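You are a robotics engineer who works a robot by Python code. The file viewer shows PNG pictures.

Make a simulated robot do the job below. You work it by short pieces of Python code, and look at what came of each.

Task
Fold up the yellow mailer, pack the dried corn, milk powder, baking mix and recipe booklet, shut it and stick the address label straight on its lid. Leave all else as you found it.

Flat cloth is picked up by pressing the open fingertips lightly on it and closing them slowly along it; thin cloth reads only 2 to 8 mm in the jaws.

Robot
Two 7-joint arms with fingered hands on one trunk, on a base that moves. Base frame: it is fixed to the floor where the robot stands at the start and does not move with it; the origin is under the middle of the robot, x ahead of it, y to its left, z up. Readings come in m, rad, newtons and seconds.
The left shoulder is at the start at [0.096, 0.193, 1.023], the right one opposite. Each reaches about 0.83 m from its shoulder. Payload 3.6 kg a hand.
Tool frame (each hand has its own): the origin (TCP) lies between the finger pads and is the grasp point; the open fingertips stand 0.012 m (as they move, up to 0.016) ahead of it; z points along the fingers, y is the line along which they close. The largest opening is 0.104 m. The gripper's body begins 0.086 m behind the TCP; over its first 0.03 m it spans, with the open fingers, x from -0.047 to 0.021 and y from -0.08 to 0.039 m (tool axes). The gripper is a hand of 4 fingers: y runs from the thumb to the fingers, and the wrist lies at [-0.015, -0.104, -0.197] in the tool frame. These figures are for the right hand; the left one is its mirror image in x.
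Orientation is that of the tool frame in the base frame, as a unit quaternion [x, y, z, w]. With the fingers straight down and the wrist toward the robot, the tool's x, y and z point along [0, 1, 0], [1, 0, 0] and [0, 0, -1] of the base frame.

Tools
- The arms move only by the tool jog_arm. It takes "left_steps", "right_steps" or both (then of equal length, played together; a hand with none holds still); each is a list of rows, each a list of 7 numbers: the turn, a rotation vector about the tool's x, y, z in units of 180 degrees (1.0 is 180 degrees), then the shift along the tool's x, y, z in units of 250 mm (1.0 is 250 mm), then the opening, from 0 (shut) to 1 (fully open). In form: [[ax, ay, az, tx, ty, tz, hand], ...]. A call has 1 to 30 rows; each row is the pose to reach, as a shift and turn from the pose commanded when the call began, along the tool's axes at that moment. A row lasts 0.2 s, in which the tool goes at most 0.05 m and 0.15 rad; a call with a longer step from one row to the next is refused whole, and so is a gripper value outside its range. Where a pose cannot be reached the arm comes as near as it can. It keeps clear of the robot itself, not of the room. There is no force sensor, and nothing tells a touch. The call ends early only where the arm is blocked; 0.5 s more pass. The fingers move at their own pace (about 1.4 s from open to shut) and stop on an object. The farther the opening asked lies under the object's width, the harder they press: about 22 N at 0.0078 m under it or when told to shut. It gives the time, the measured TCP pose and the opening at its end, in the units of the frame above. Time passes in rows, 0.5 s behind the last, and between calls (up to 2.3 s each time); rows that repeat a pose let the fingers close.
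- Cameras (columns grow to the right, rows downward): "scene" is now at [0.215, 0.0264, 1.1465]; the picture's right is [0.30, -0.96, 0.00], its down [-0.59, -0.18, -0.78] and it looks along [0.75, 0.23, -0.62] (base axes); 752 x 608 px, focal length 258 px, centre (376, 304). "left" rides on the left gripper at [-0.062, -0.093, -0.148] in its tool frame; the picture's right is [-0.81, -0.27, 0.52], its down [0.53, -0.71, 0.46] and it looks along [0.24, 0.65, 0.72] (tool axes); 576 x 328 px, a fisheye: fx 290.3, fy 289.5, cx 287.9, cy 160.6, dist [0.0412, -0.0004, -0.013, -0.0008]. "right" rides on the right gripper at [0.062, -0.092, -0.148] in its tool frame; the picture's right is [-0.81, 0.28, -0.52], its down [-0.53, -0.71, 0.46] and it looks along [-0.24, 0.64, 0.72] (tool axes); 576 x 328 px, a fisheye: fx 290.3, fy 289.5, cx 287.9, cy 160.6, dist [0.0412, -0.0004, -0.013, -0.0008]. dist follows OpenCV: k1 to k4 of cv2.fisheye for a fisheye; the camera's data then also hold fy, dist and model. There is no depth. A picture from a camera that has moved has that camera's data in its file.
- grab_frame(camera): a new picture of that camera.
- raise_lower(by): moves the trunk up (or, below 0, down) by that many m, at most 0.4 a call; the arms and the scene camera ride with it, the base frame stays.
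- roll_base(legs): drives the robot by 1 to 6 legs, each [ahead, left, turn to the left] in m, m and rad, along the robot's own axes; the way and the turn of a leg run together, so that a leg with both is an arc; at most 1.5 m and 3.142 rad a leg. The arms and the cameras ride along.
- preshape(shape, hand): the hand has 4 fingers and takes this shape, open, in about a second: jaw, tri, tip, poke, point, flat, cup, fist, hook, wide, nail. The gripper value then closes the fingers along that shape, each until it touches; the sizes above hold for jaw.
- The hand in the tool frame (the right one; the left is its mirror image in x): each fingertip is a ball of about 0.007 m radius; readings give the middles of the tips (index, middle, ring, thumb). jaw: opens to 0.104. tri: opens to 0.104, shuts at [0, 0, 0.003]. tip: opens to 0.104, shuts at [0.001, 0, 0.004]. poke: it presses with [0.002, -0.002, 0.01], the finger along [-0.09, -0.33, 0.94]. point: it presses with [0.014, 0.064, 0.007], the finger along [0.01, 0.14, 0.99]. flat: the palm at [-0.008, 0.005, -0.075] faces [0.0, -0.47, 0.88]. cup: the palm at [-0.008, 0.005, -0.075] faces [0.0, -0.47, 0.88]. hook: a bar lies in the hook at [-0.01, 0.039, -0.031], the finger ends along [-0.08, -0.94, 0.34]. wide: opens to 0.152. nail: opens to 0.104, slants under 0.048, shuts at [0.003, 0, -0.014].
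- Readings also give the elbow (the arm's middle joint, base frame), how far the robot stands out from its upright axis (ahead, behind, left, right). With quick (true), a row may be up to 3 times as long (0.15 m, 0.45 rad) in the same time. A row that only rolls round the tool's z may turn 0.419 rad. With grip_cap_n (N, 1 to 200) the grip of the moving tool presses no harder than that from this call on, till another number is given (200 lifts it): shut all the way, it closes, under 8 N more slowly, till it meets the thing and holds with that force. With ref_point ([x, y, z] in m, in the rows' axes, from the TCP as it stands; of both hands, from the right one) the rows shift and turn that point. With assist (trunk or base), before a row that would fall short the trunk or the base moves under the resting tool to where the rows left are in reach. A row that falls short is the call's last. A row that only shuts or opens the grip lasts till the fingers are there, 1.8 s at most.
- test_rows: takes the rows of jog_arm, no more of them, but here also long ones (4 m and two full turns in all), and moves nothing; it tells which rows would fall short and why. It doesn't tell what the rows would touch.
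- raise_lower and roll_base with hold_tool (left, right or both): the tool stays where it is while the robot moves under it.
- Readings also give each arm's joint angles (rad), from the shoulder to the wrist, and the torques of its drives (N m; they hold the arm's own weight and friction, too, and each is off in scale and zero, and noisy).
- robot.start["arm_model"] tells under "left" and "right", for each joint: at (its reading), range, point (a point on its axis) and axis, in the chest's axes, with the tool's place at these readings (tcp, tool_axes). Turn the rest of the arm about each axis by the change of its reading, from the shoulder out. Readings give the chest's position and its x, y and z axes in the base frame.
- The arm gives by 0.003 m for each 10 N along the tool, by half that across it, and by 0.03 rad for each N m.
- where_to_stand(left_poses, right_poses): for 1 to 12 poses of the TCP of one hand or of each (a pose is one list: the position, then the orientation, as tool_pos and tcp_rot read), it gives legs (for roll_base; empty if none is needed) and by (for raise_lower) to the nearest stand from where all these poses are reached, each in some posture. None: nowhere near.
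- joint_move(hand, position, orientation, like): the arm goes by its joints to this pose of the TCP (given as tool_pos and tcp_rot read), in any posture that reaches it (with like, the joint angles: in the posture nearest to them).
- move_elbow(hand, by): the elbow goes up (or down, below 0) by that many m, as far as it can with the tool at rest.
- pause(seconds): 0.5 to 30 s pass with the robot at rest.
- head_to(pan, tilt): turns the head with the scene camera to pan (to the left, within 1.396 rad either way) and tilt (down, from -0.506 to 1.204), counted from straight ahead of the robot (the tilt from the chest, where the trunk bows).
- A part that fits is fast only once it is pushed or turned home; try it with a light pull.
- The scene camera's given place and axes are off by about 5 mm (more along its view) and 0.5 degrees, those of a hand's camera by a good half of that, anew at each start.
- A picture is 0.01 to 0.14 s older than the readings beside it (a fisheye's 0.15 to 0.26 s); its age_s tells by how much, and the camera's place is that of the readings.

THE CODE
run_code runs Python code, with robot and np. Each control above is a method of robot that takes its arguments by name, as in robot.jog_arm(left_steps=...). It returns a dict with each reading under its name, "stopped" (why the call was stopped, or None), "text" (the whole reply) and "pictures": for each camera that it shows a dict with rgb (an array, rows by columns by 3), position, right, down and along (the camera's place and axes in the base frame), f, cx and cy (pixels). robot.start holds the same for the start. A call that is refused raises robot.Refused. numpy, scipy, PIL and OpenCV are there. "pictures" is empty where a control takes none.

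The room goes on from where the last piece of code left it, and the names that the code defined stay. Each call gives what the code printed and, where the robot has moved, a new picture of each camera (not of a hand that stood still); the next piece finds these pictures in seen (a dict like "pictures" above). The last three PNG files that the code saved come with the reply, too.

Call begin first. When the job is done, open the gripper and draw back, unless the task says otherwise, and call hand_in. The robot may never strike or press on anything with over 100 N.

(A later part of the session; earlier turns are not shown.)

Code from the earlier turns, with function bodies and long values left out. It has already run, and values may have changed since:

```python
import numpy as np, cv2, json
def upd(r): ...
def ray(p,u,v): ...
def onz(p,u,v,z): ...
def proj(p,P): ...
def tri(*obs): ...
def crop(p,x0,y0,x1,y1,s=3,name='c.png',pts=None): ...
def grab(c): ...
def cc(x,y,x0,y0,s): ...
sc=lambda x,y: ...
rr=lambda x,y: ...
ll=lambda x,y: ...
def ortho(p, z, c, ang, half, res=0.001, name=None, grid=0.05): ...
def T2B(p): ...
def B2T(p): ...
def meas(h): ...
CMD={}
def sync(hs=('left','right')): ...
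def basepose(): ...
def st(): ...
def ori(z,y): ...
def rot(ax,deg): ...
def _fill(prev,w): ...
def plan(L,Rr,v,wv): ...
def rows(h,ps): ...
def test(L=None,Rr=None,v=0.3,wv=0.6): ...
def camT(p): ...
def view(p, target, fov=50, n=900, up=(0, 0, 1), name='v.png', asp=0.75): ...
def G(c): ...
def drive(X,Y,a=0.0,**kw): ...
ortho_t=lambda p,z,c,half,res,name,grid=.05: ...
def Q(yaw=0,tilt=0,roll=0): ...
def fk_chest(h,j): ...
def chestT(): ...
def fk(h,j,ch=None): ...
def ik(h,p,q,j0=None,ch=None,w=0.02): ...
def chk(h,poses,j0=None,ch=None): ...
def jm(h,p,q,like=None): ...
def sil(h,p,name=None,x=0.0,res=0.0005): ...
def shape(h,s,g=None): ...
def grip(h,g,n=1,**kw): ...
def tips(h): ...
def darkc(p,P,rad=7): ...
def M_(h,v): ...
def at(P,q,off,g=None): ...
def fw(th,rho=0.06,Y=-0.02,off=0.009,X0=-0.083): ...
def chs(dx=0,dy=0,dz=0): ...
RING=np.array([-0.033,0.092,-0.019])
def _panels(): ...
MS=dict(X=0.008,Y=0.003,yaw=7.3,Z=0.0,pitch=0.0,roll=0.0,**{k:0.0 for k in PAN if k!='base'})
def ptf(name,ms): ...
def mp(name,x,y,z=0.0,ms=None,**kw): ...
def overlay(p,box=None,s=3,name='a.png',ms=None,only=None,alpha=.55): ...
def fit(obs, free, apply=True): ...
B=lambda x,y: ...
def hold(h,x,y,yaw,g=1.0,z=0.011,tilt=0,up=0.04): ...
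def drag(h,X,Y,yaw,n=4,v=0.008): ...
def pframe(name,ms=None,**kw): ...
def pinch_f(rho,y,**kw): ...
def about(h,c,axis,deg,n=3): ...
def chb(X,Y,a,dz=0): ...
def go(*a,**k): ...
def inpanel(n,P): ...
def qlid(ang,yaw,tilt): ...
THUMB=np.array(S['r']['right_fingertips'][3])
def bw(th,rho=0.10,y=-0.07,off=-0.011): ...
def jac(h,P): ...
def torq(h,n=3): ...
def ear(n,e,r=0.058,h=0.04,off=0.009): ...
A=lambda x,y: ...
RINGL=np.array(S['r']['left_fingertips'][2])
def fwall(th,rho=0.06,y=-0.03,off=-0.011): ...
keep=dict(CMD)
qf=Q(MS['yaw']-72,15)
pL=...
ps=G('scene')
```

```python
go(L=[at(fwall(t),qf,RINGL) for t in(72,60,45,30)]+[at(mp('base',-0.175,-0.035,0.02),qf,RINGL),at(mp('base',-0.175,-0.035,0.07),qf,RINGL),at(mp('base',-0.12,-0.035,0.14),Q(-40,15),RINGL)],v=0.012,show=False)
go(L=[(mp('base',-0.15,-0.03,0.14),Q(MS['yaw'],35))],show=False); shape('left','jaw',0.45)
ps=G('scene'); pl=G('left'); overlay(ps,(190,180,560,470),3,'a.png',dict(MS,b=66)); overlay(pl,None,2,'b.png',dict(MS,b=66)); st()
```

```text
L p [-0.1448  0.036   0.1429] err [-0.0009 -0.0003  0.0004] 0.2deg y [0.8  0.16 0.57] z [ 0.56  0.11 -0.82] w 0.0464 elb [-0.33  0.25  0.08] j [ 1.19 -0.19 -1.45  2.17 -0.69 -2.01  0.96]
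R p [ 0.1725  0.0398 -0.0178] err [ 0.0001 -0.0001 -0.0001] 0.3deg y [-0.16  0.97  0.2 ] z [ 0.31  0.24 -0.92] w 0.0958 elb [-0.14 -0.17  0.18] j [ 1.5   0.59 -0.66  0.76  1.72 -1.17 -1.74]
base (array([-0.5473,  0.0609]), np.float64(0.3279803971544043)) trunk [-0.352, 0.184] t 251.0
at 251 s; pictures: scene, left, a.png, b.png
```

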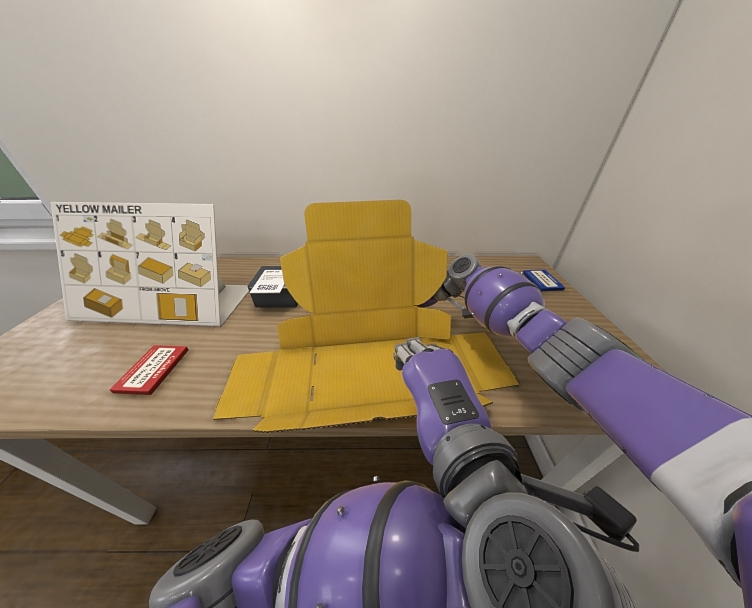

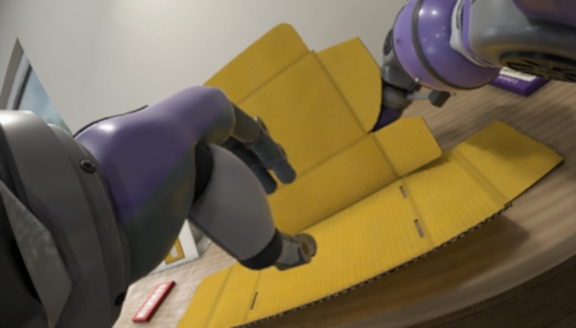

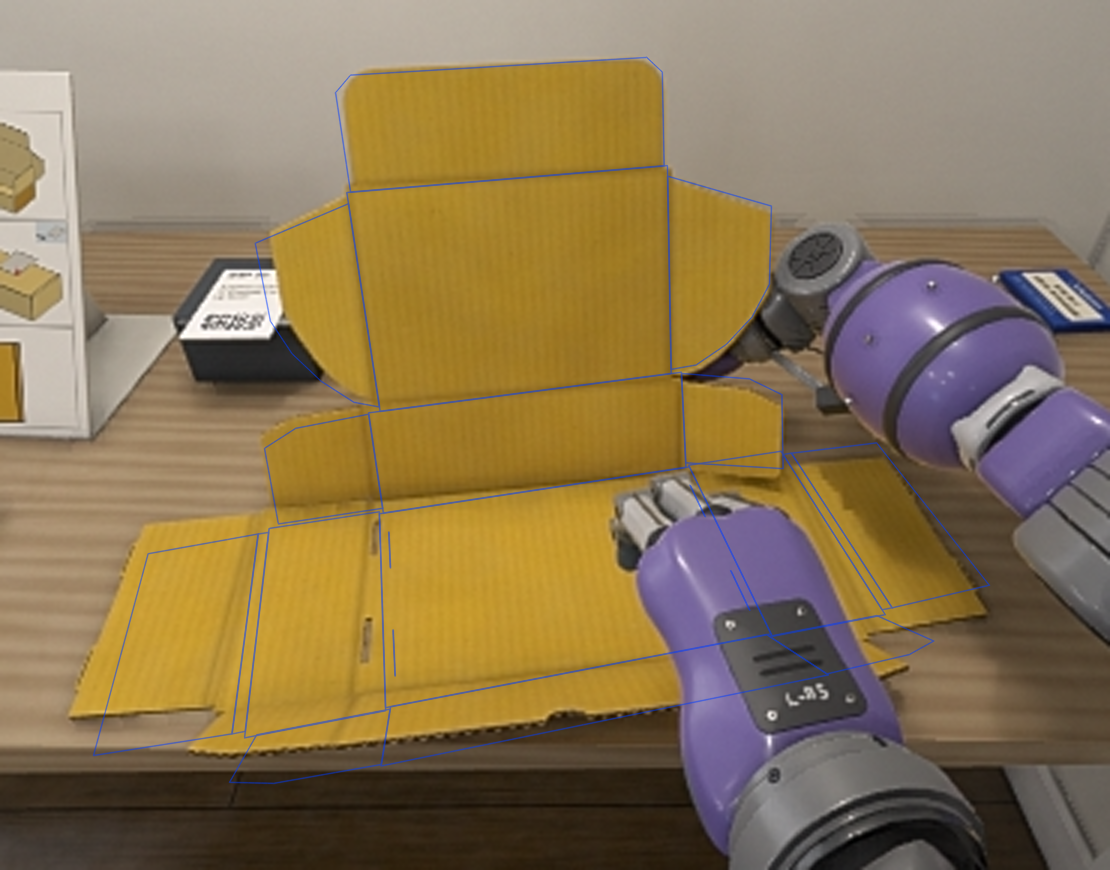

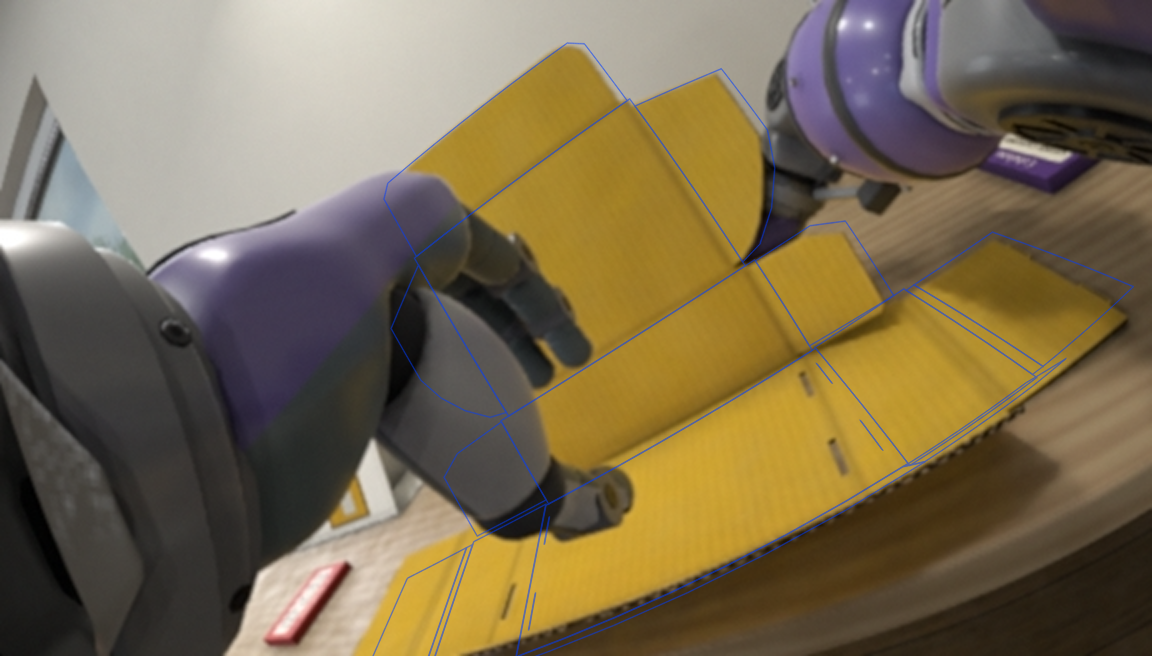

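```python
A=lambda x,y:(ps,*cc(x,y,190,180,3)); B=lambda x,y:(pl,*cc(x,y,0,0,2))
fit([(*A(69,717),'iL',-.075,.2905),(*A(146,524),'iL',.075,.2905),(*A(986,614),'iR',-.075,-.2905),(*A(375,538),'base',.043,.1185),(*A(367,640),'base',-.043,.1185),(*A(188,750),'efL',-.144,.199),(*A(909,665),'efR',-.144,-.199),(*A(567,714),'f',-.158,0),(*A(782,470),'ebR',.084,-.199),(*A(770,206),'dR',.289,-.187),(*A(272,233),'dL',.289,.187),
 (*B(1128,318),'iR',-.075,-.2905),(*B(806,383),'base',.043,-.1185),(*B(838,456),'base',-.043,-.1185),(*B(508,602),'base',.043,.1185),(*B(1023,409),'efR',-.144,-.199),(*B(884,307),'ebR',.084,-.199),(*B(716,74),'dR',.289,-.187),(*B(580,47),'t',.39,-.107),(*B(737,263),'lid',.162,-.1135)],['X','Y','yaw','f','ebR','dR','dL','b','lid'])
def pinch_f(rho,y,beta=0,lag=0,g=None,**kw):
    M=pframe('f',**kw); Mo=pframe('f',f=kw.get('f',MS['f'])-lag)
    return mp('f',-0.08-rho,y,-0.001,**kw), ori(Mo[:,0]*np.cos(np.radians(beta))-Mo[:,1]*np.sin(np.radians(beta)),Mo[:,2]),g
chk('left',[pinch_f(0.12,-0.01,22)]+[pinch_f(0.05,-0.04,22,f=t,lag=l) for t,l in[(45,0),(70,0),(90,0),(105,5),(120,10)]]);
```

```text
{'X': -0.0079, 'Y': 0.1138, 'yaw': 7.7549, 'f': 44.1227, 'ebR': 16.4721, 'dR': 19.7633, 'dL': -37.3455, 'b': 67.3384, 'lid': 0.5152} res [ -3.1   4.8  -3.7   4.2  -3.2   0.6  -2.4   2.4  -2.3   2.7  -3.5   2.9  -1.9  -0.7  -1.7   0.8  -3.2   1.3  -2.7   1.6   0.    0.4   1.4   2.2
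   1.    3.6   2.4   3.4  12.1 -35.    3.7  -3.7   2.8   0.4  -0.4   1.   -2.7   1.2  -1.7   5.7]
l [-0.172  0.081  0.085] e 0.0000 0.0 j [ 1.14  0.43 -1.65  2.4  -0.83 -1.38  1.52] marg 0.11 elb [-0.41  0.42  0.07] wr [-0.38  0.14  0.13]
l [-0.117  0.059  0.037] e 0.0000 0.0 j [ 1.17  0.34 -1.61  2.12 -0.81 -1.24  1.65] marg 0.40 elb [-0.39  0.4   0.07] wr [-0.33  0.12  0.09]
l [-0.1    0.061  0.049] e 0.0000 0.0 j [ 1.32  0.27 -1.39  2.17 -0.07 -1.4   1.48] marg 0.35 elb [-0.35  0.39  0.1 ] wr [-0.27  0.13  0.18]
l [-0.083  0.063  0.053] e 0.0000 0.0 j [ 1.41  0.19 -1.19  2.    0.42 -1.5   1.38] marg 0.51 elb [-0.31  0.38  0.12] wr [-0.2   0.14  0.23]
l [-0.07   0.065  0.051] e 0.0000 0.0 j [ 1.45  0.13 -1.11  1.84  0.62 -1.53  1.31] marg 0.48 elb [-0.3   0.37  0.14] wr [-0.15  0.14  0.24]
l [-0.058  0.067  0.046] e 0.0000 0.0 j [ 1.49  0.07 -1.05  1.65  0.79 -1.56  1.23] marg 0.44 elb [-0.29  0.35  0.15] wr [-0.11  0.15  0.25]
at 251 s; pictures: none, as the robot has not moved
```

```python
fit([(*A(69,717),'iL',-.075,.2905),(*A(146,524),'iL',.075,.2905),(*A(986,614),'iR',-.075,-.2905),(*A(375,538),'base',.043,.1185),(*A(367,640),'base',-.043,.1185),(*A(188,750),'efL',-.144,.199),(*A(909,665),'efR',-.144,-.199),(*A(567,714),'f',-.158,0),(*A(782,470),'ebR',.084,-.199),(*A(770,206),'dR',.289,-.187),(*A(272,233),'dL',.289,.187),
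 (*B(1128,318),'iR',-.075,-.2905),(*B(806,383),'base',.043,-.1185),(*B(838,456),'base',-.043,-.1185),(*B(508,602),'base',.043,.1185),(*B(884,307),'ebR',.084,-.199),(*B(716,74),'dR',.289,-.187),(*B(580,47),'t',.39,-.107),(*B(737,263),'lid',.162,-.1135)],['X','Y','yaw','f','ebR','dR','dL','b','lid'])
go(L=[pinch_f(0.115,-0.015,22,g=0.4)],show=False); go(L=[pinch_f(0.05,-0.042,22,g=0.4)],v=0.012)
pl=G('left'); overlay(pl,None,2,'b.png'); print(inpanel('base',tips('right')))
```

```text
{'X': -0.0085, 'Y': 0.1125, 'yaw': 8.0984, 'f': 45.8108, 'ebR': 19.5296, 'dR': 20.4526, 'dL': -37.6202, 'b': 66.3162, 'lid': 1.939} res [ -2.6   6.1  -3.7   5.1  -2.7   0.1  -2.    2.9  -1.6   3.3  -2.6   2.7  -1.1  -2.2  -0.6  -0.4  -2.8   1.7  -2.6   1.6   0.1   0.6   1.9   1.1
   1.6   3.3   3.6   2.9  12.4 -34.6   2.8   0.2  -0.3   1.1  -2.8   1.2  -1.3   5.6]
L p [-0.1166  0.052   0.0384] err [ 0.0004 -0.0026  0.0007] 0.1deg y [0.71 0.1  0.7 ] z [ 0.69 -0.28 -0.66] w 0.0421 elb [-0.42  0.38  0.05] j [ 1.04  0.31 -1.5   2.11 -0.82 -1.18  1.54]
R p [ 0.1727  0.0396 -0.0178] err [ 0.0003 -0.0003 -0.0001] 0.4deg y [-0.16  0.97  0.2 ] z [ 0.31  0.24 -0.92] w 0.0958 elb [-0.14 -0.17  0.18] j [ 1.5   0.59 -0.66  0.76  1.72 -1.17 -1.74]
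base (array([-0.5473,  0.0609]), np.float64(0.3279803971544043)) trunk [-0.352, 0.184] t 253.8
[[ 0.1474 -0.0075  0.018 ]
 [ 0.1707  0.002   0.0219]
 [ 0.1898 -0.0077  0.033 ]
 [ 0.1141 -0.0491  0.021 ]]
at 254 s; pictures: scene, left, b.png
```

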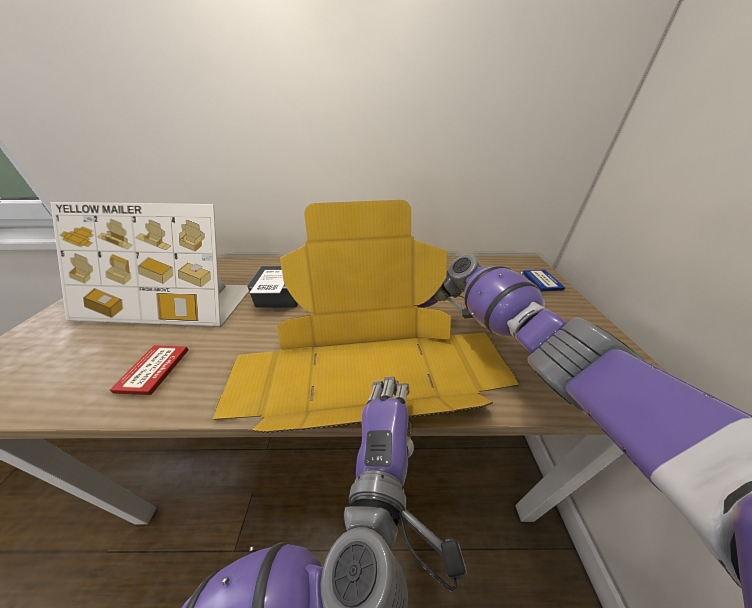

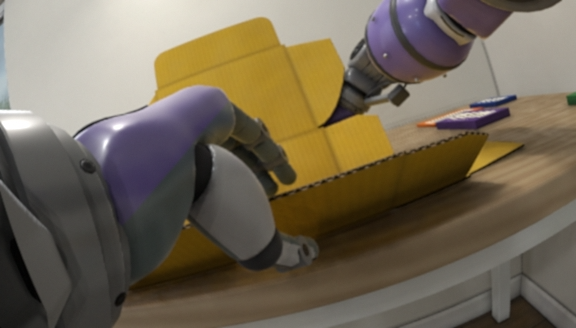

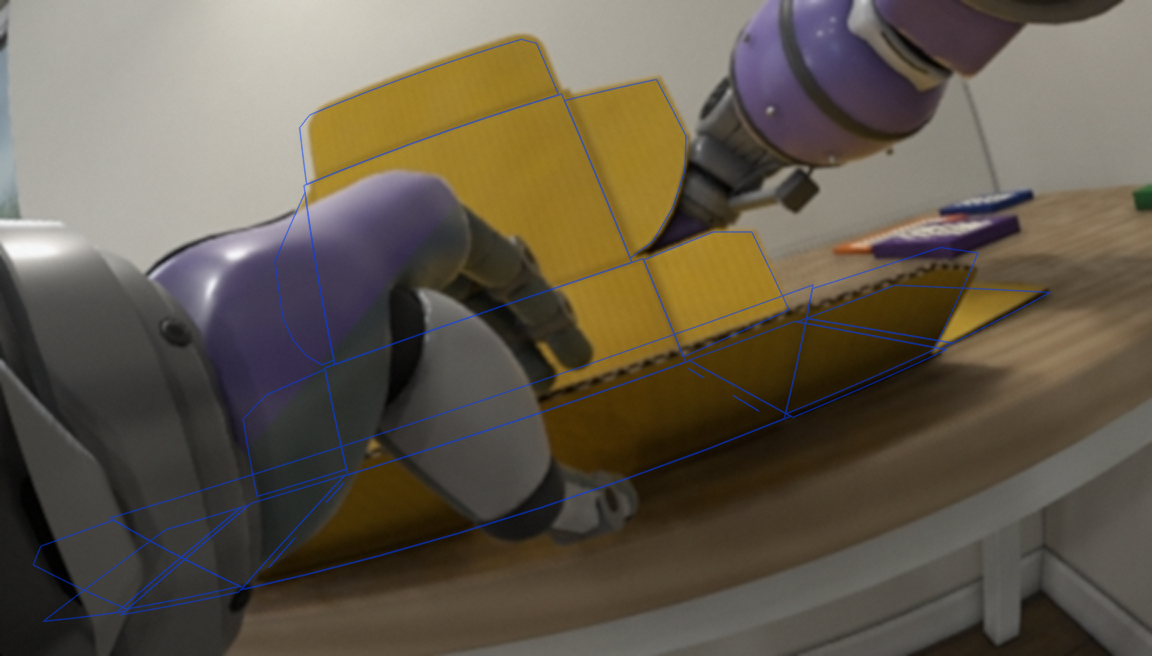

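```python
C=lambda x,y:(pl,*cc(x,y,0,0,2))
fit([(*A(69,717),'iL',-.075,.2905),(*A(146,524),'iL',.075,.2905),(*A(986,614),'iR',-.075,-.2905),(*A(375,538),'base',.043,.1185),(*A(367,640),'base',-.043,.1185),(*A(188,750),'efL',-.144,.199),(*A(909,665),'efR',-.144,-.199),(*A(567,714),'f',-.158,0),(*C(1047,291),'iR',-.075,-.2905),(*C(976,268),'efR',-.144,-.199)],['X','Y','yaw','f'])
print(inpanel('base',tips('right'))[3])
go(L=[pinch_f(0.05,-0.042,22,g=0.15)],Rr=[(CMD['right'][0]+[-0.004,0,0],)],v=0.005,show=False); print(grip('left',0.0,n=3,grip_cap_n=20))
go(L=[pinch_f(0.05,-0.042,22,f=t) for t in(55,67,79,90)],v=0.006,wv=0.05)
ps=G('scene'); overlay(ps,(190,180,560,470),3,'b.png',dict(MS,f=90));
```

```text
{'X': -0.001, 'Y': 0.1112, 'yaw': 7.105, 'f': 40.187} res [ 0.6 -0.6 -0.4  0.7 -2.8 -0.9 -0.3 -0.6 -0.4 -1.  -0.6  0.1 -1.6 -0.5 -0.8  0.2  0.3  0.1  2.6 -1.8]
[ 0.1076 -0.0449  0.021 ]
0.0
L p [-0.0763  0.0583  0.0549] err [-0.0001 -0.0012  0.0024] 0.5deg y [0.99 0.12 0.01] z [ 0.05 -0.37 -0.93] w 0.0 elb [-0.32  0.36  0.1 ] j [ 1.33  0.13 -1.11  1.97  0.38 -1.52  1.26]
R p [ 0.1676  0.0376 -0.0172] err [-0.0008 -0.0023  0.0005] 0.5deg y [-0.15  0.97  0.2 ] z [ 0.31  0.24 -0.92] w 0.0958 elb [-0.15 -0.17  0.18] j [ 1.47  0.61 -0.66  0.82  1.72 -1.16 -1.71]
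base (array([-0.5473,  0.0609]), np.float64(0.3279803971544043)) trunk [-0.352, 0.184] t 261.0
at 261 s; pictures: scene, right, left, b.png
```

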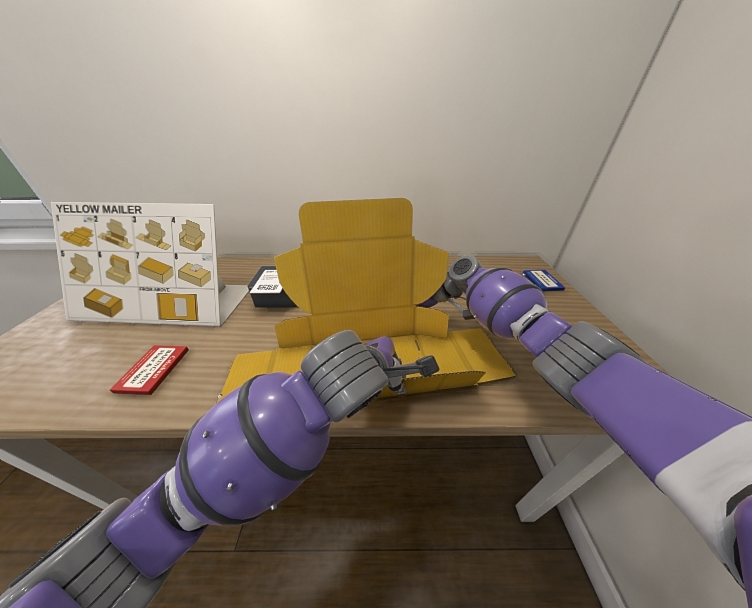

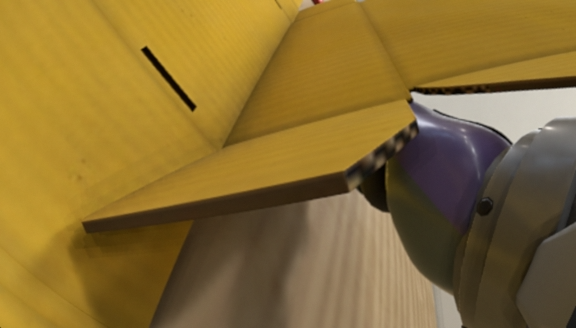

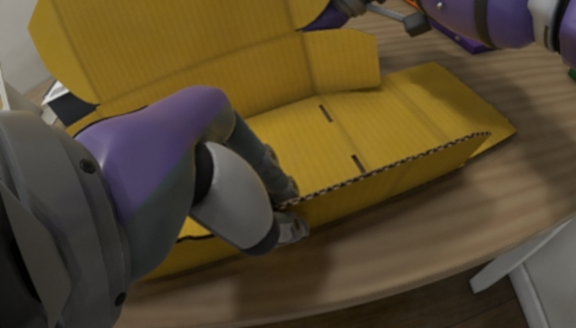

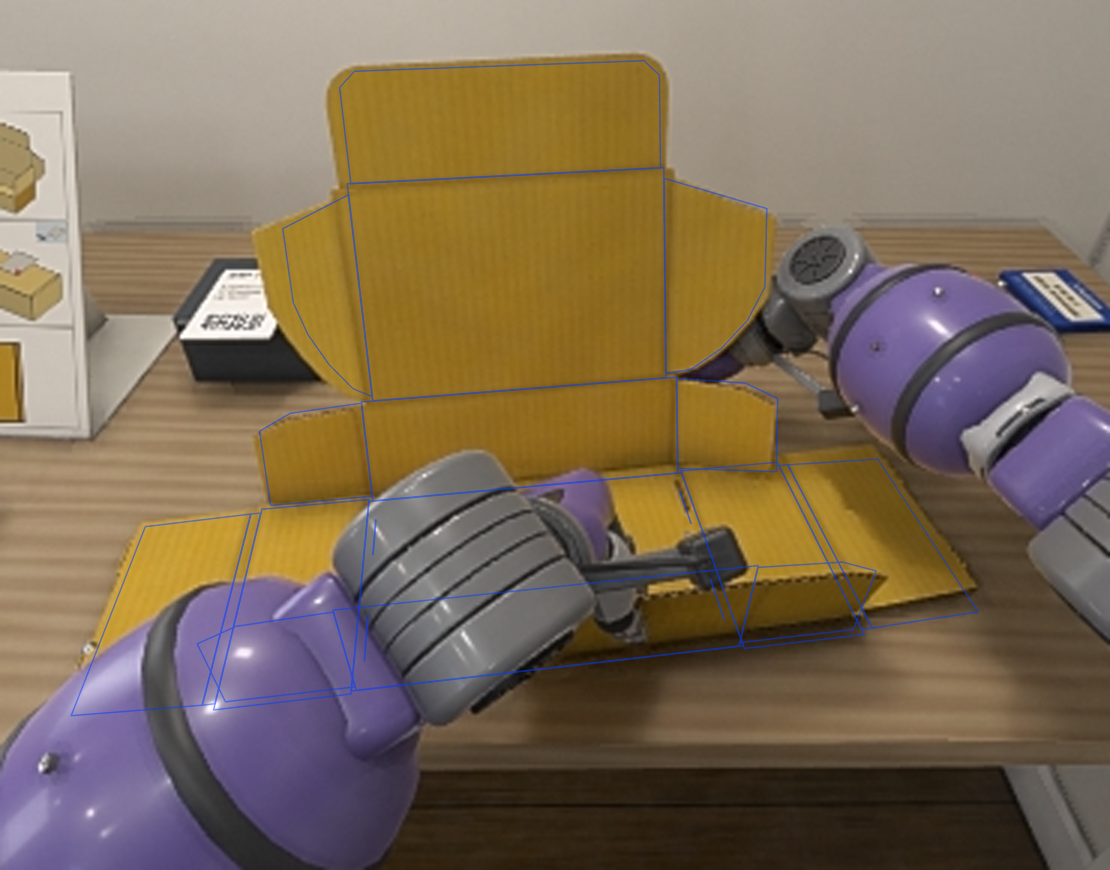

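```python
A=lambda x,y:(ps,*cc(x,y,190,180,3)); pl=G('left'); pr=G('right'); MS.update(f=80)
fit([(*A(140,522),'iL',.075,.2905),(*A(977,590),'iR',-.075,-.2905),(*A(682,495),'base',.043,-.1185),(*A(886,576),'efR',-.144,-.199),(*A(251,232),'dL',.289,.187),(*A(776,216),'dR',.289,-.187),
 (pl,516,131,'iR',-.075,-.2905),(pl,326,114,'base',.043,-.1185),(pl,490,135,'efR',-.144,-.199),(pl,381,84,'ebR',.084,-.199),(pl,377,37,'ebR',.144,-.199),(pr,169,78,'base',.043,-.1185),(pr,84,221,'ebR',.084,-.199),(pr,345,174,'ebR',.144,-.199)],['X','Y','yaw','f','ebR','b','lid','dL','Z','pitch'])
print(inpanel('f',meas('left')[0]),inpanel('base',tips('right'))[3],mp('base',-.08,0),mp('base',.08,0))
```

```text
{'X': 0.0063, 'Y': 0.1201, 'yaw': 7.6959, 'f': 68.3954, 'ebR': 23.6196, 'b': 79.9774, 'lid': 2.4687, 'dL': -31.9151, 'Z': 0.0021, 'pitch': 3.5777} res [-1.3  0.8 -5.1  0.8 -3.6  1.4 -4.2  1.3 -0.4 -1.2 -2.6  1.7  0.8  1.1 -2.3  0.6  3.2 -1.8 -1.   1.3 -2.9 -2.5 -0.1  1.4 -2.4  2.1  0.6 -0.8]
[-0.1263 -0.0502  0.0043] [ 0.0936 -0.0553  0.0261] [-0.0728  0.1094  0.0096] [ 0.0854  0.1308 -0.0004]
at 261 s; pictures: none, as the robot has not moved
```

```python
MS.update(Z=0,pitch=0,X=0.007)
go(L=[pinch_f(0.046,-0.05,22,f=t,lag=l) for t,l in[(85,-5),(100,-3),(113,0)]],v=0.005,wv=0.05)
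ps=G('scene'); pl=G('left'); overlay(ps,(190,180,560,470),3,'a.png',dict(MS,f=113)); overlay(pl,(200,0,576,328),3,'b.png',dict(MS,f=113));
```

```text
L p [-0.0509  0.0607  0.0461] err [-0.0022 -0.0014  0.0009] 0.2deg y [ 0.91  0.12 -0.39] z [-0.31 -0.42 -0.85] w 0.0 elb [-0.28  0.33  0.14] j [ 1.45 -0.02 -0.96  1.55  0.74 -1.63  1.14]
R p [ 0.1684  0.0388 -0.0176] err [ 0.     -0.0011  0.0001] 0.6deg y [-0.15  0.97  0.2 ] z [ 0.31  0.24 -0.92] w 0.0958 elb [-0.14 -0.17  0.18] j [ 1.48  0.61 -0.66  0.82  1.72 -1.16 -1.71]
base (array([-0.5473,  0.0609]), np.float64(0.3279803971544043)) trunk [-0.352, 0.184] t 263.6
at 264 s; pictures: scene, left, a.png, b.png
```

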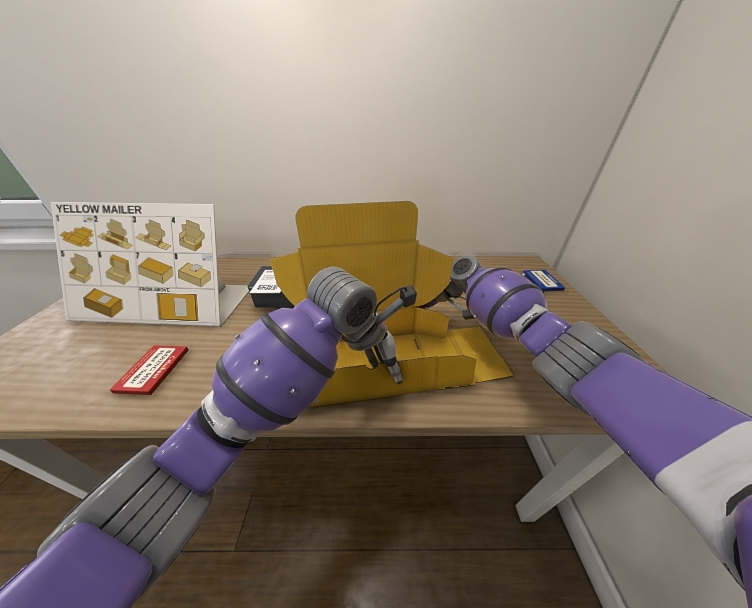

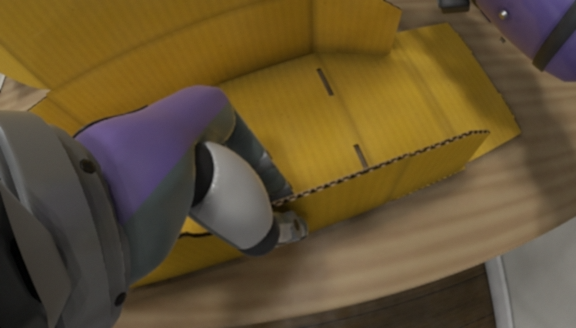

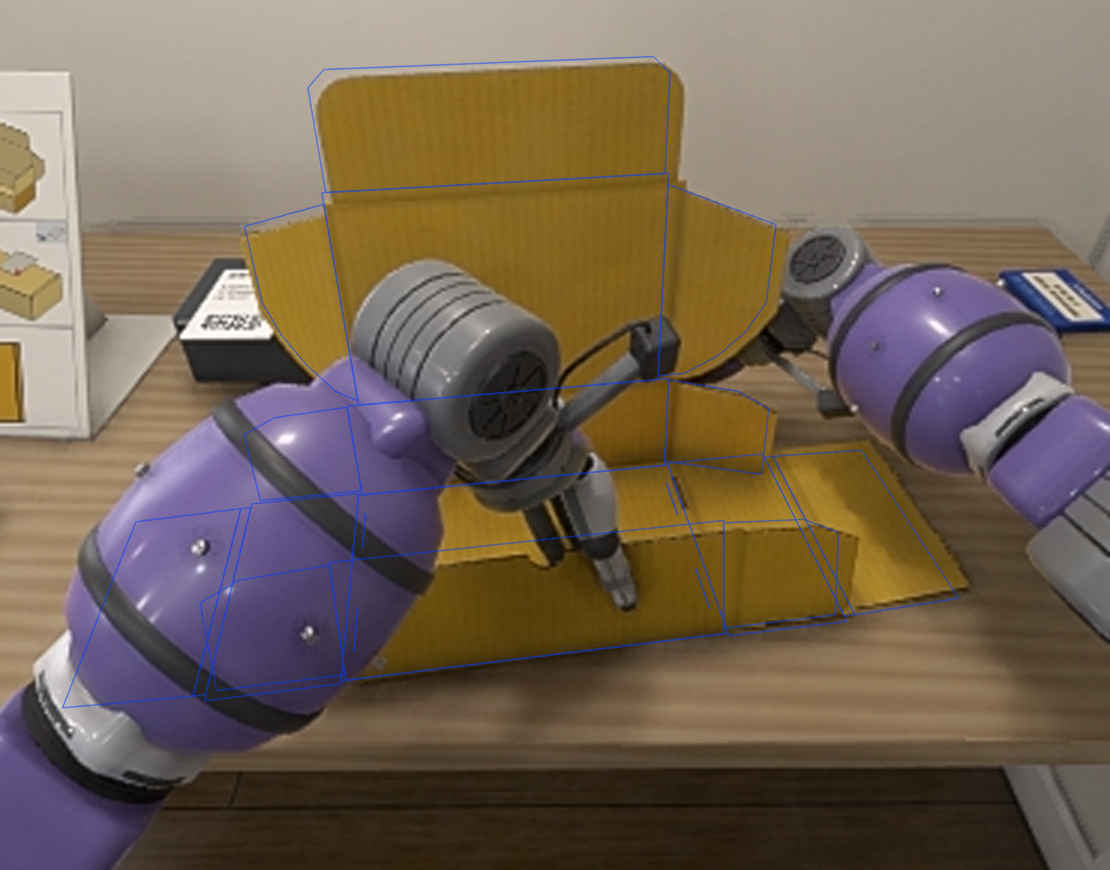

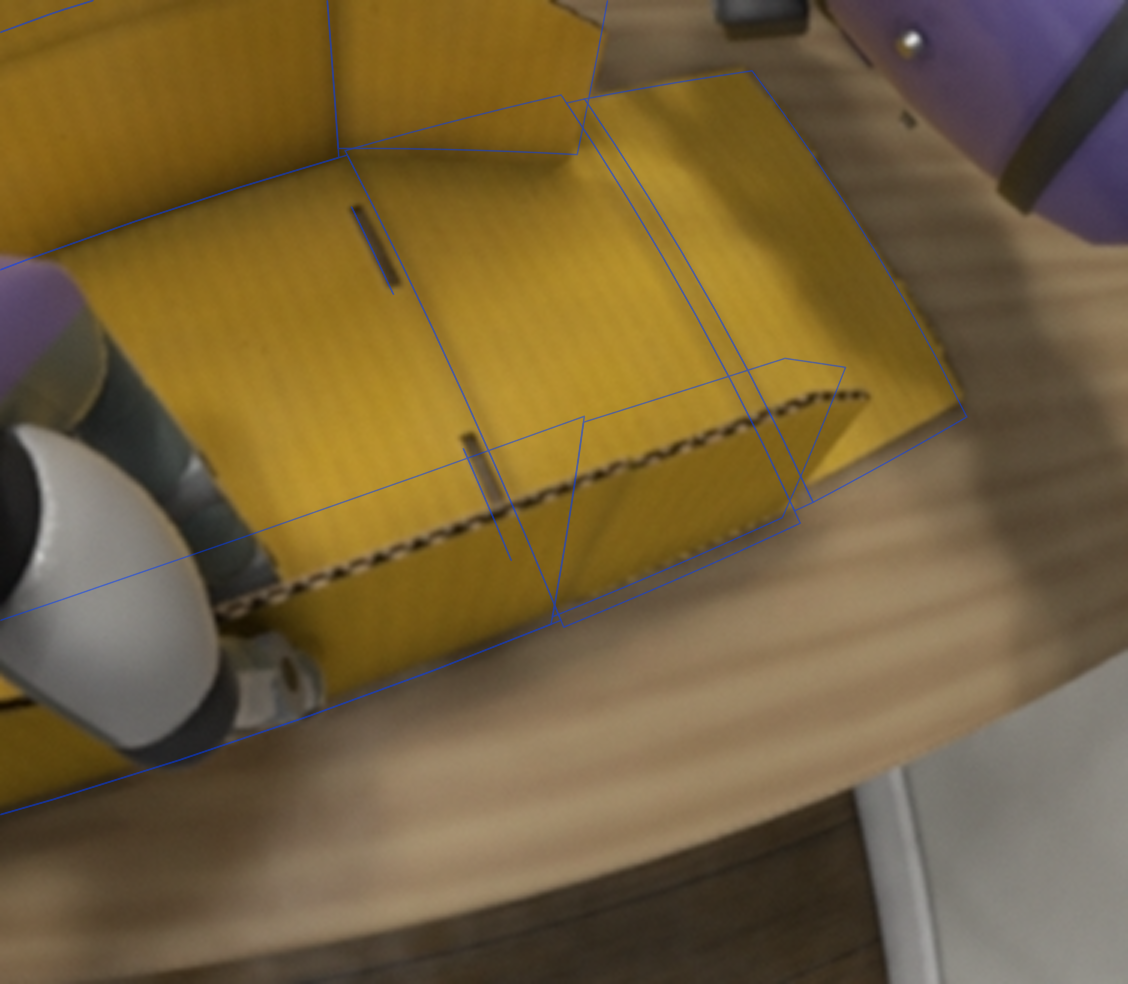

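```python
A=lambda x,y:(ps,*cc(x,y,190,180,3)); C=lambda x,y:(pl,*cc(x,y,200,0,3)); MS.update(f=100)
fit([(*A(969,588),'iR',-.075,-.2905),(*A(857,538),'efR',-.144,-.199),(*A(543,563),'f',-.156,0),(*C(964,407),'iR',-.075,-.2905),(*C(752,70),'iR',.075,-.2905),(*C(377,246),'base',.043,-.1185),(*C(869,398),'efR',-.144,-.199),(*C(578,158),'ebR',.084,-.199),(*C(604,26),'ebR',.144,-.199)],['X','Y','yaw','f','ebR','b'])
d=113-MS['f']; c=mp('base',-.08,0); ax=pframe('base')[:,1]
go(L=about('left',c,ax,d+1,2),v=0.004,wv=0.04)
pl=G('left'); overlay(pl,(200,0,576,328),3,'b.png',dict(MS,f=113));
```

```text
{'X': 0.005, 'Y': 0.1189, 'yaw': 8.6319, 'f': 102.9157, 'ebR': 24.7693, 'b': 85.5327} res [-3.4  2.1 -2.9  0.5 -1.8 -0.2  0.8  0.2 -1.6 -1.5 -1.6  1.1  2.6 -1.2 -1.1  1.5  4.3 -2.5]
L p [-0.0411  0.0608  0.0408] err [-0.0002 -0.0024 -0.0001] 0.3deg y [ 0.82  0.11 -0.56] z [-0.46 -0.44 -0.77] w 0.0 elb [-0.26  0.32  0.18] j [ 1.6  -0.04 -1.03  1.3   1.01 -1.59  1.13]
R p [ 0.1681  0.0386 -0.0172] err [-0.0003 -0.0013  0.0005] 0.7deg y [-0.15  0.97  0.2 ] z [ 0.31  0.24 -0.92] w 0.0958 elb [-0.14 -0.18  0.18] j [ 1.48  0.61 -0.66  0.82  1.72 -1.16 -1.71]
base (array([-0.5473,  0.0609]), np.float64(0.3279803971544043)) trunk [-0.352, 0.184] t 265.3
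at 265 s; pictures: scene, left, b.png
```

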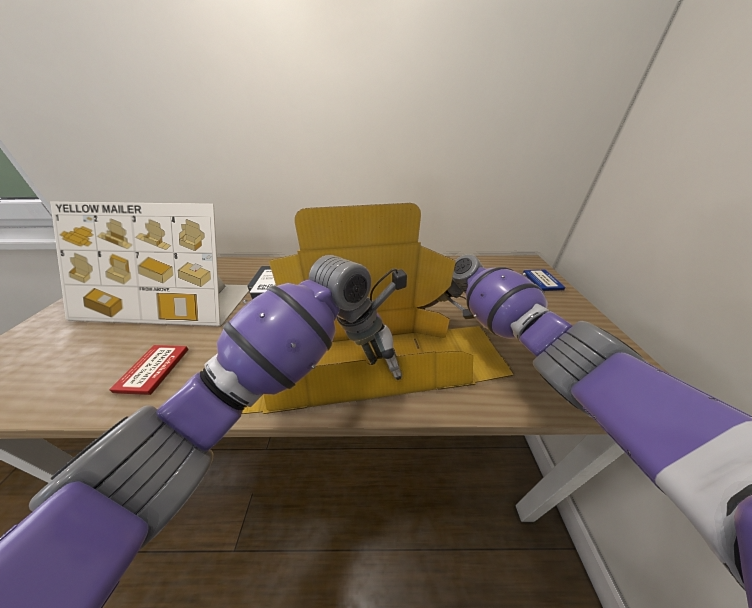

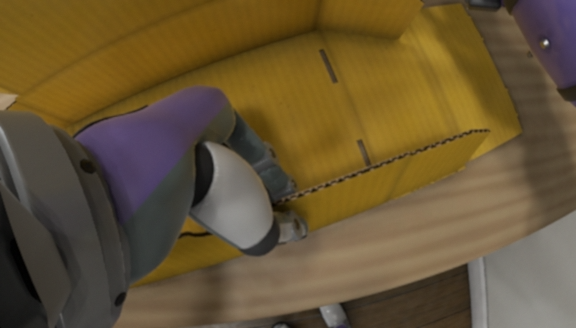

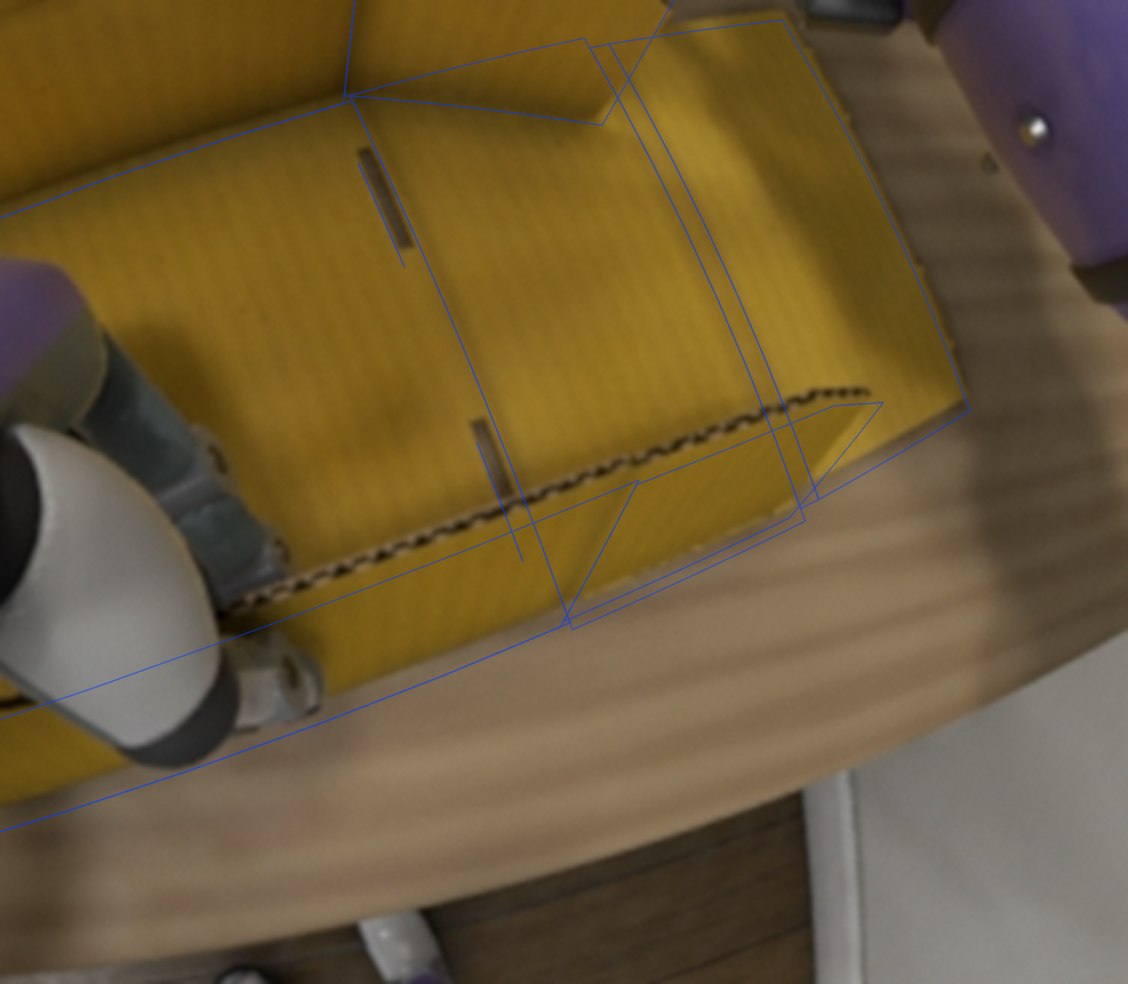

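```python
MS.update(X=0.006,f=87)
go(L=about('left',c,ax,-15,1)+[pinch_f(0.046,-0.052,22,f=87)],v=0.005,wv=0.05,show=False)
MS.update(b=66)
pR=[at(mp('base',0.125,-0.05,0.022),qlid(20,84,10),THUMB),at(mp('base',0.13,-0.14,0.025),qlid(15,78,10),THUMB)]
r=test(Rr=pR)
keep=dict(CMD)
drive(-0.49,0.065,0.328,hold_tool='both')
for h in CMD: CMD[h]=(meas(h)[0],keep[h][1],keep[h][2])
go(Rr=pR+[at(mp('base',0.185,-0.225,0.045),qlid(10,74,10),RING),at(mp('base',0.10,-0.235,0.05),qlid(0,66,8),RING),at(mp('base',0.03,-0.225,0.04),qlid(0,60,8),RING)],v=0.02)
ps=G('scene'); pl=G('left'); overlay(pl,(200,0,576,328),3,'b.png');
```

```text
right hand would fall short: row 2 (row 2: the arm is stretched; short by 0.035 m and 0.052 rad; the last pose is in reach with the trunk moved by -0.05 m; with assist the robot looks for a place from which the rows are in reach)
right fingertips at the last pose, as now bent (base frame): [[0.82, 0.157, 0.823], [0.831, 0.179, 0.826], [0.853, 0.185, 0.835], [0.826, 0.108, 0.83]]
L p [-0.0686  0.0536  0.0486] err [0. 0. 0.] 0.0deg y [0.99 0.15 0.06] z [ 0.11 -0.36 -0.93] w 0.0 elb [-0.26  0.39  0.12] j [ 1.41  0.2  -1.32  2.15  0.3  -1.57  1.53]
R p [ 0.167   0.0382 -0.0158] err [0. 0. 0.] 0.0deg y [-0.15  0.97  0.2 ] z [ 0.31  0.24 -0.92] w 0.0958 elb [-0.12 -0.23  0.16] j [ 1.26  0.78 -0.63  1.25  1.71 -1.06 -1.5 ]
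base (array([-0.4896,  0.0673]), np.float64(0.3319803971544043)) trunk [-0.353, 0.183] t 270.9
L p [-0.0685  0.0535  0.0486] err [ 0.0001 -0.0001  0.    ] 0.3deg y [0.99 0.15 0.06] z [ 0.11 -0.36 -0.93] w 0.0 elb [-0.26  0.38  0.12] j [ 1.4   0.21 -1.33  2.15  0.3  -1.56  1.53]
R p [ 0.0061 -0.1683  0.0106] err [-0.0004  0.0011 -0.0003] 0.4deg y [0.37 0.92 0.14] z [ 0.05  0.13 -0.99] w 0.0958 elb [-0.24 -0.38  0.37] j [ 0.64  1.8  -0.75  1.86  2.78 -0.52 -1.64]
base (array([-0.4895,  0.0672]), np.float64(0.3319803971544043)) trunk [-0.353, 0.183] t 276.1
at 276 s; pictures: scene, right, left, b.png
```

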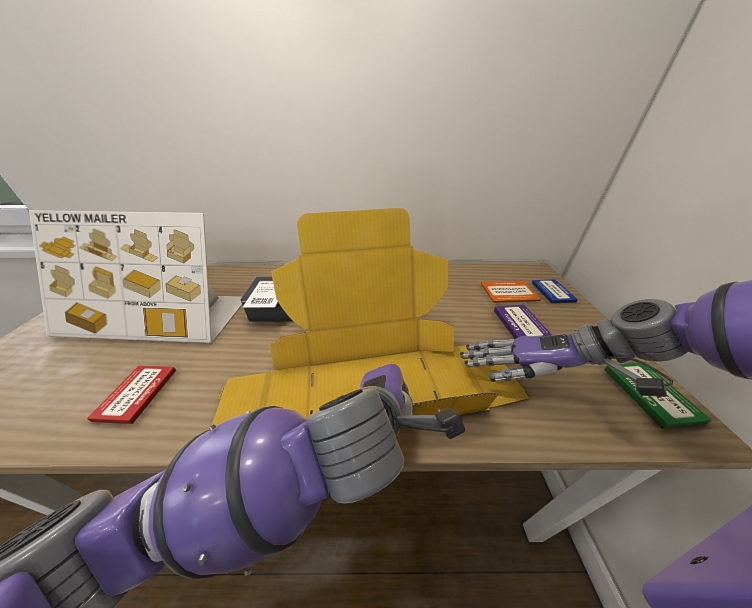

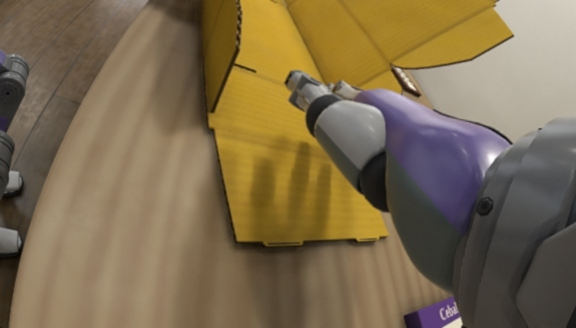

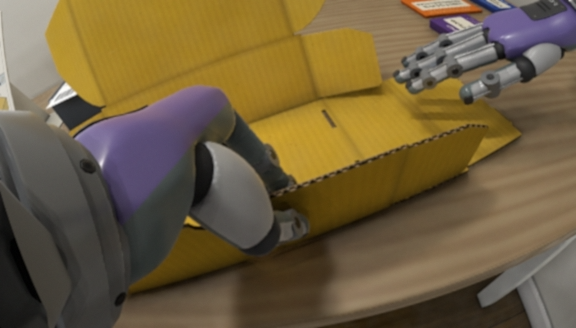

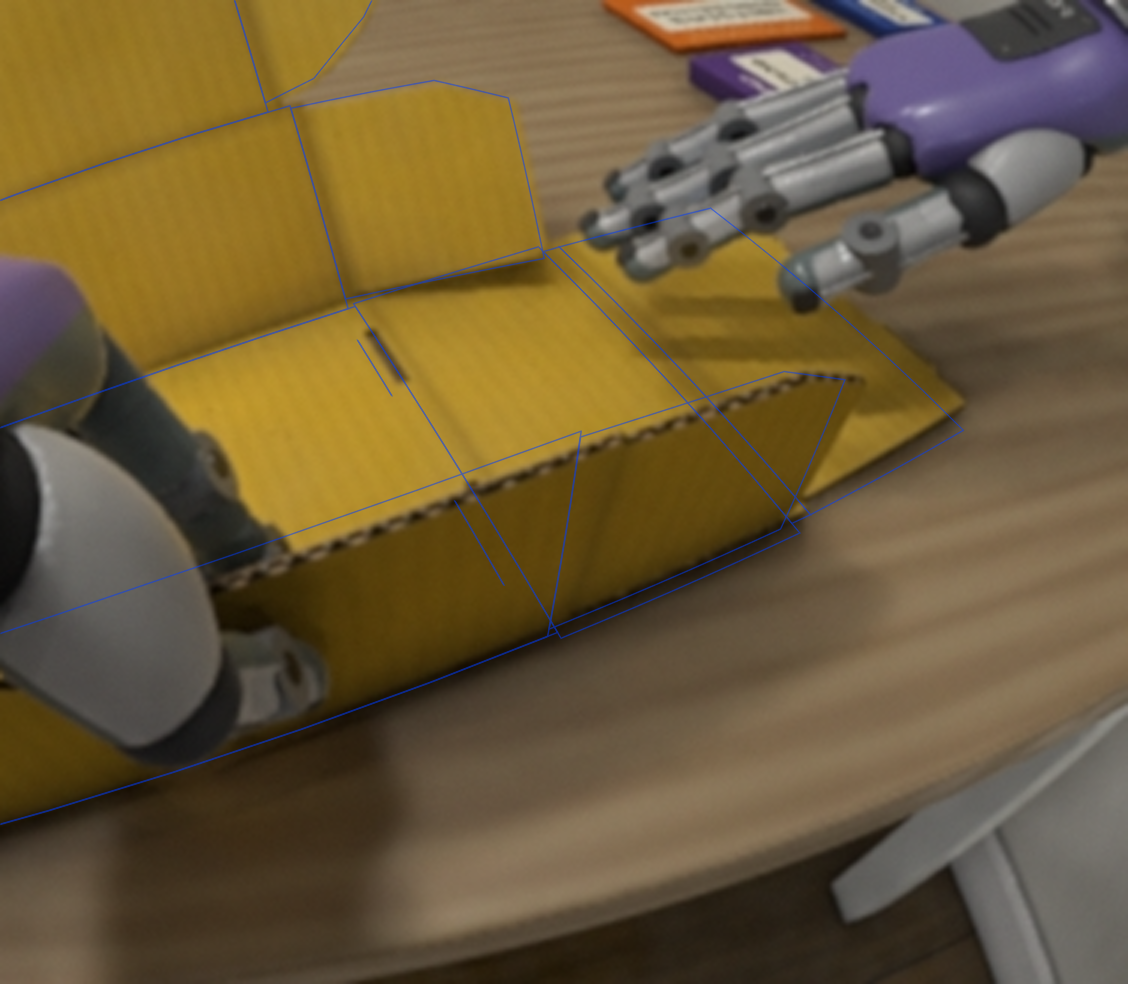

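```python
MS.update(X=0.008,Y=0.114,yaw=9.2,f=82,b=67,ebR=25)
go(L=[(CMD['left'][0]+[0,0,-0.003],)],show=False)
qe=qlid(0,60,8)
def clampz(P,z): P=P.copy(); P[2]=max(P[2],z); return P
path=[at(clampz(ear('ebR',e,r=.064,h=.018),.018),qe,RING) for e in(42,25,10,-5,-15,-24)]
go(Rr=path,v=0.006)
pl=G('left'); overlay(pl,(200,0,576,328),3,'b.png',dict(MS,ebR=-24));
```

```text
L p [-0.0691  0.0536  0.0471] err [-0.0005  0.      0.0015] 0.4deg y [0.99 0.15 0.06] z [ 0.11 -0.36 -0.93] w 0.0 elb [-0.26  0.38  0.12] j [ 1.41  0.2  -1.33  2.15  0.29 -1.57  1.53]
R p [ 0.0764 -0.12   -0.0138] err [-0.0008  0.0022 -0.0002] 0.3deg y [0.35 0.93 0.14] z [ 0.05  0.13 -0.99] w 0.0958 elb [-0.21 -0.36  0.24] j [ 0.78  1.33 -0.49  1.63  2.   -0.81 -1.05]
base (array([-0.4895,  0.0672]), np.float64(0.3319803971544043)) trunk [-0.353, 0.183] t 281.9
at 282 s; pictures: scene, right, b.png
```

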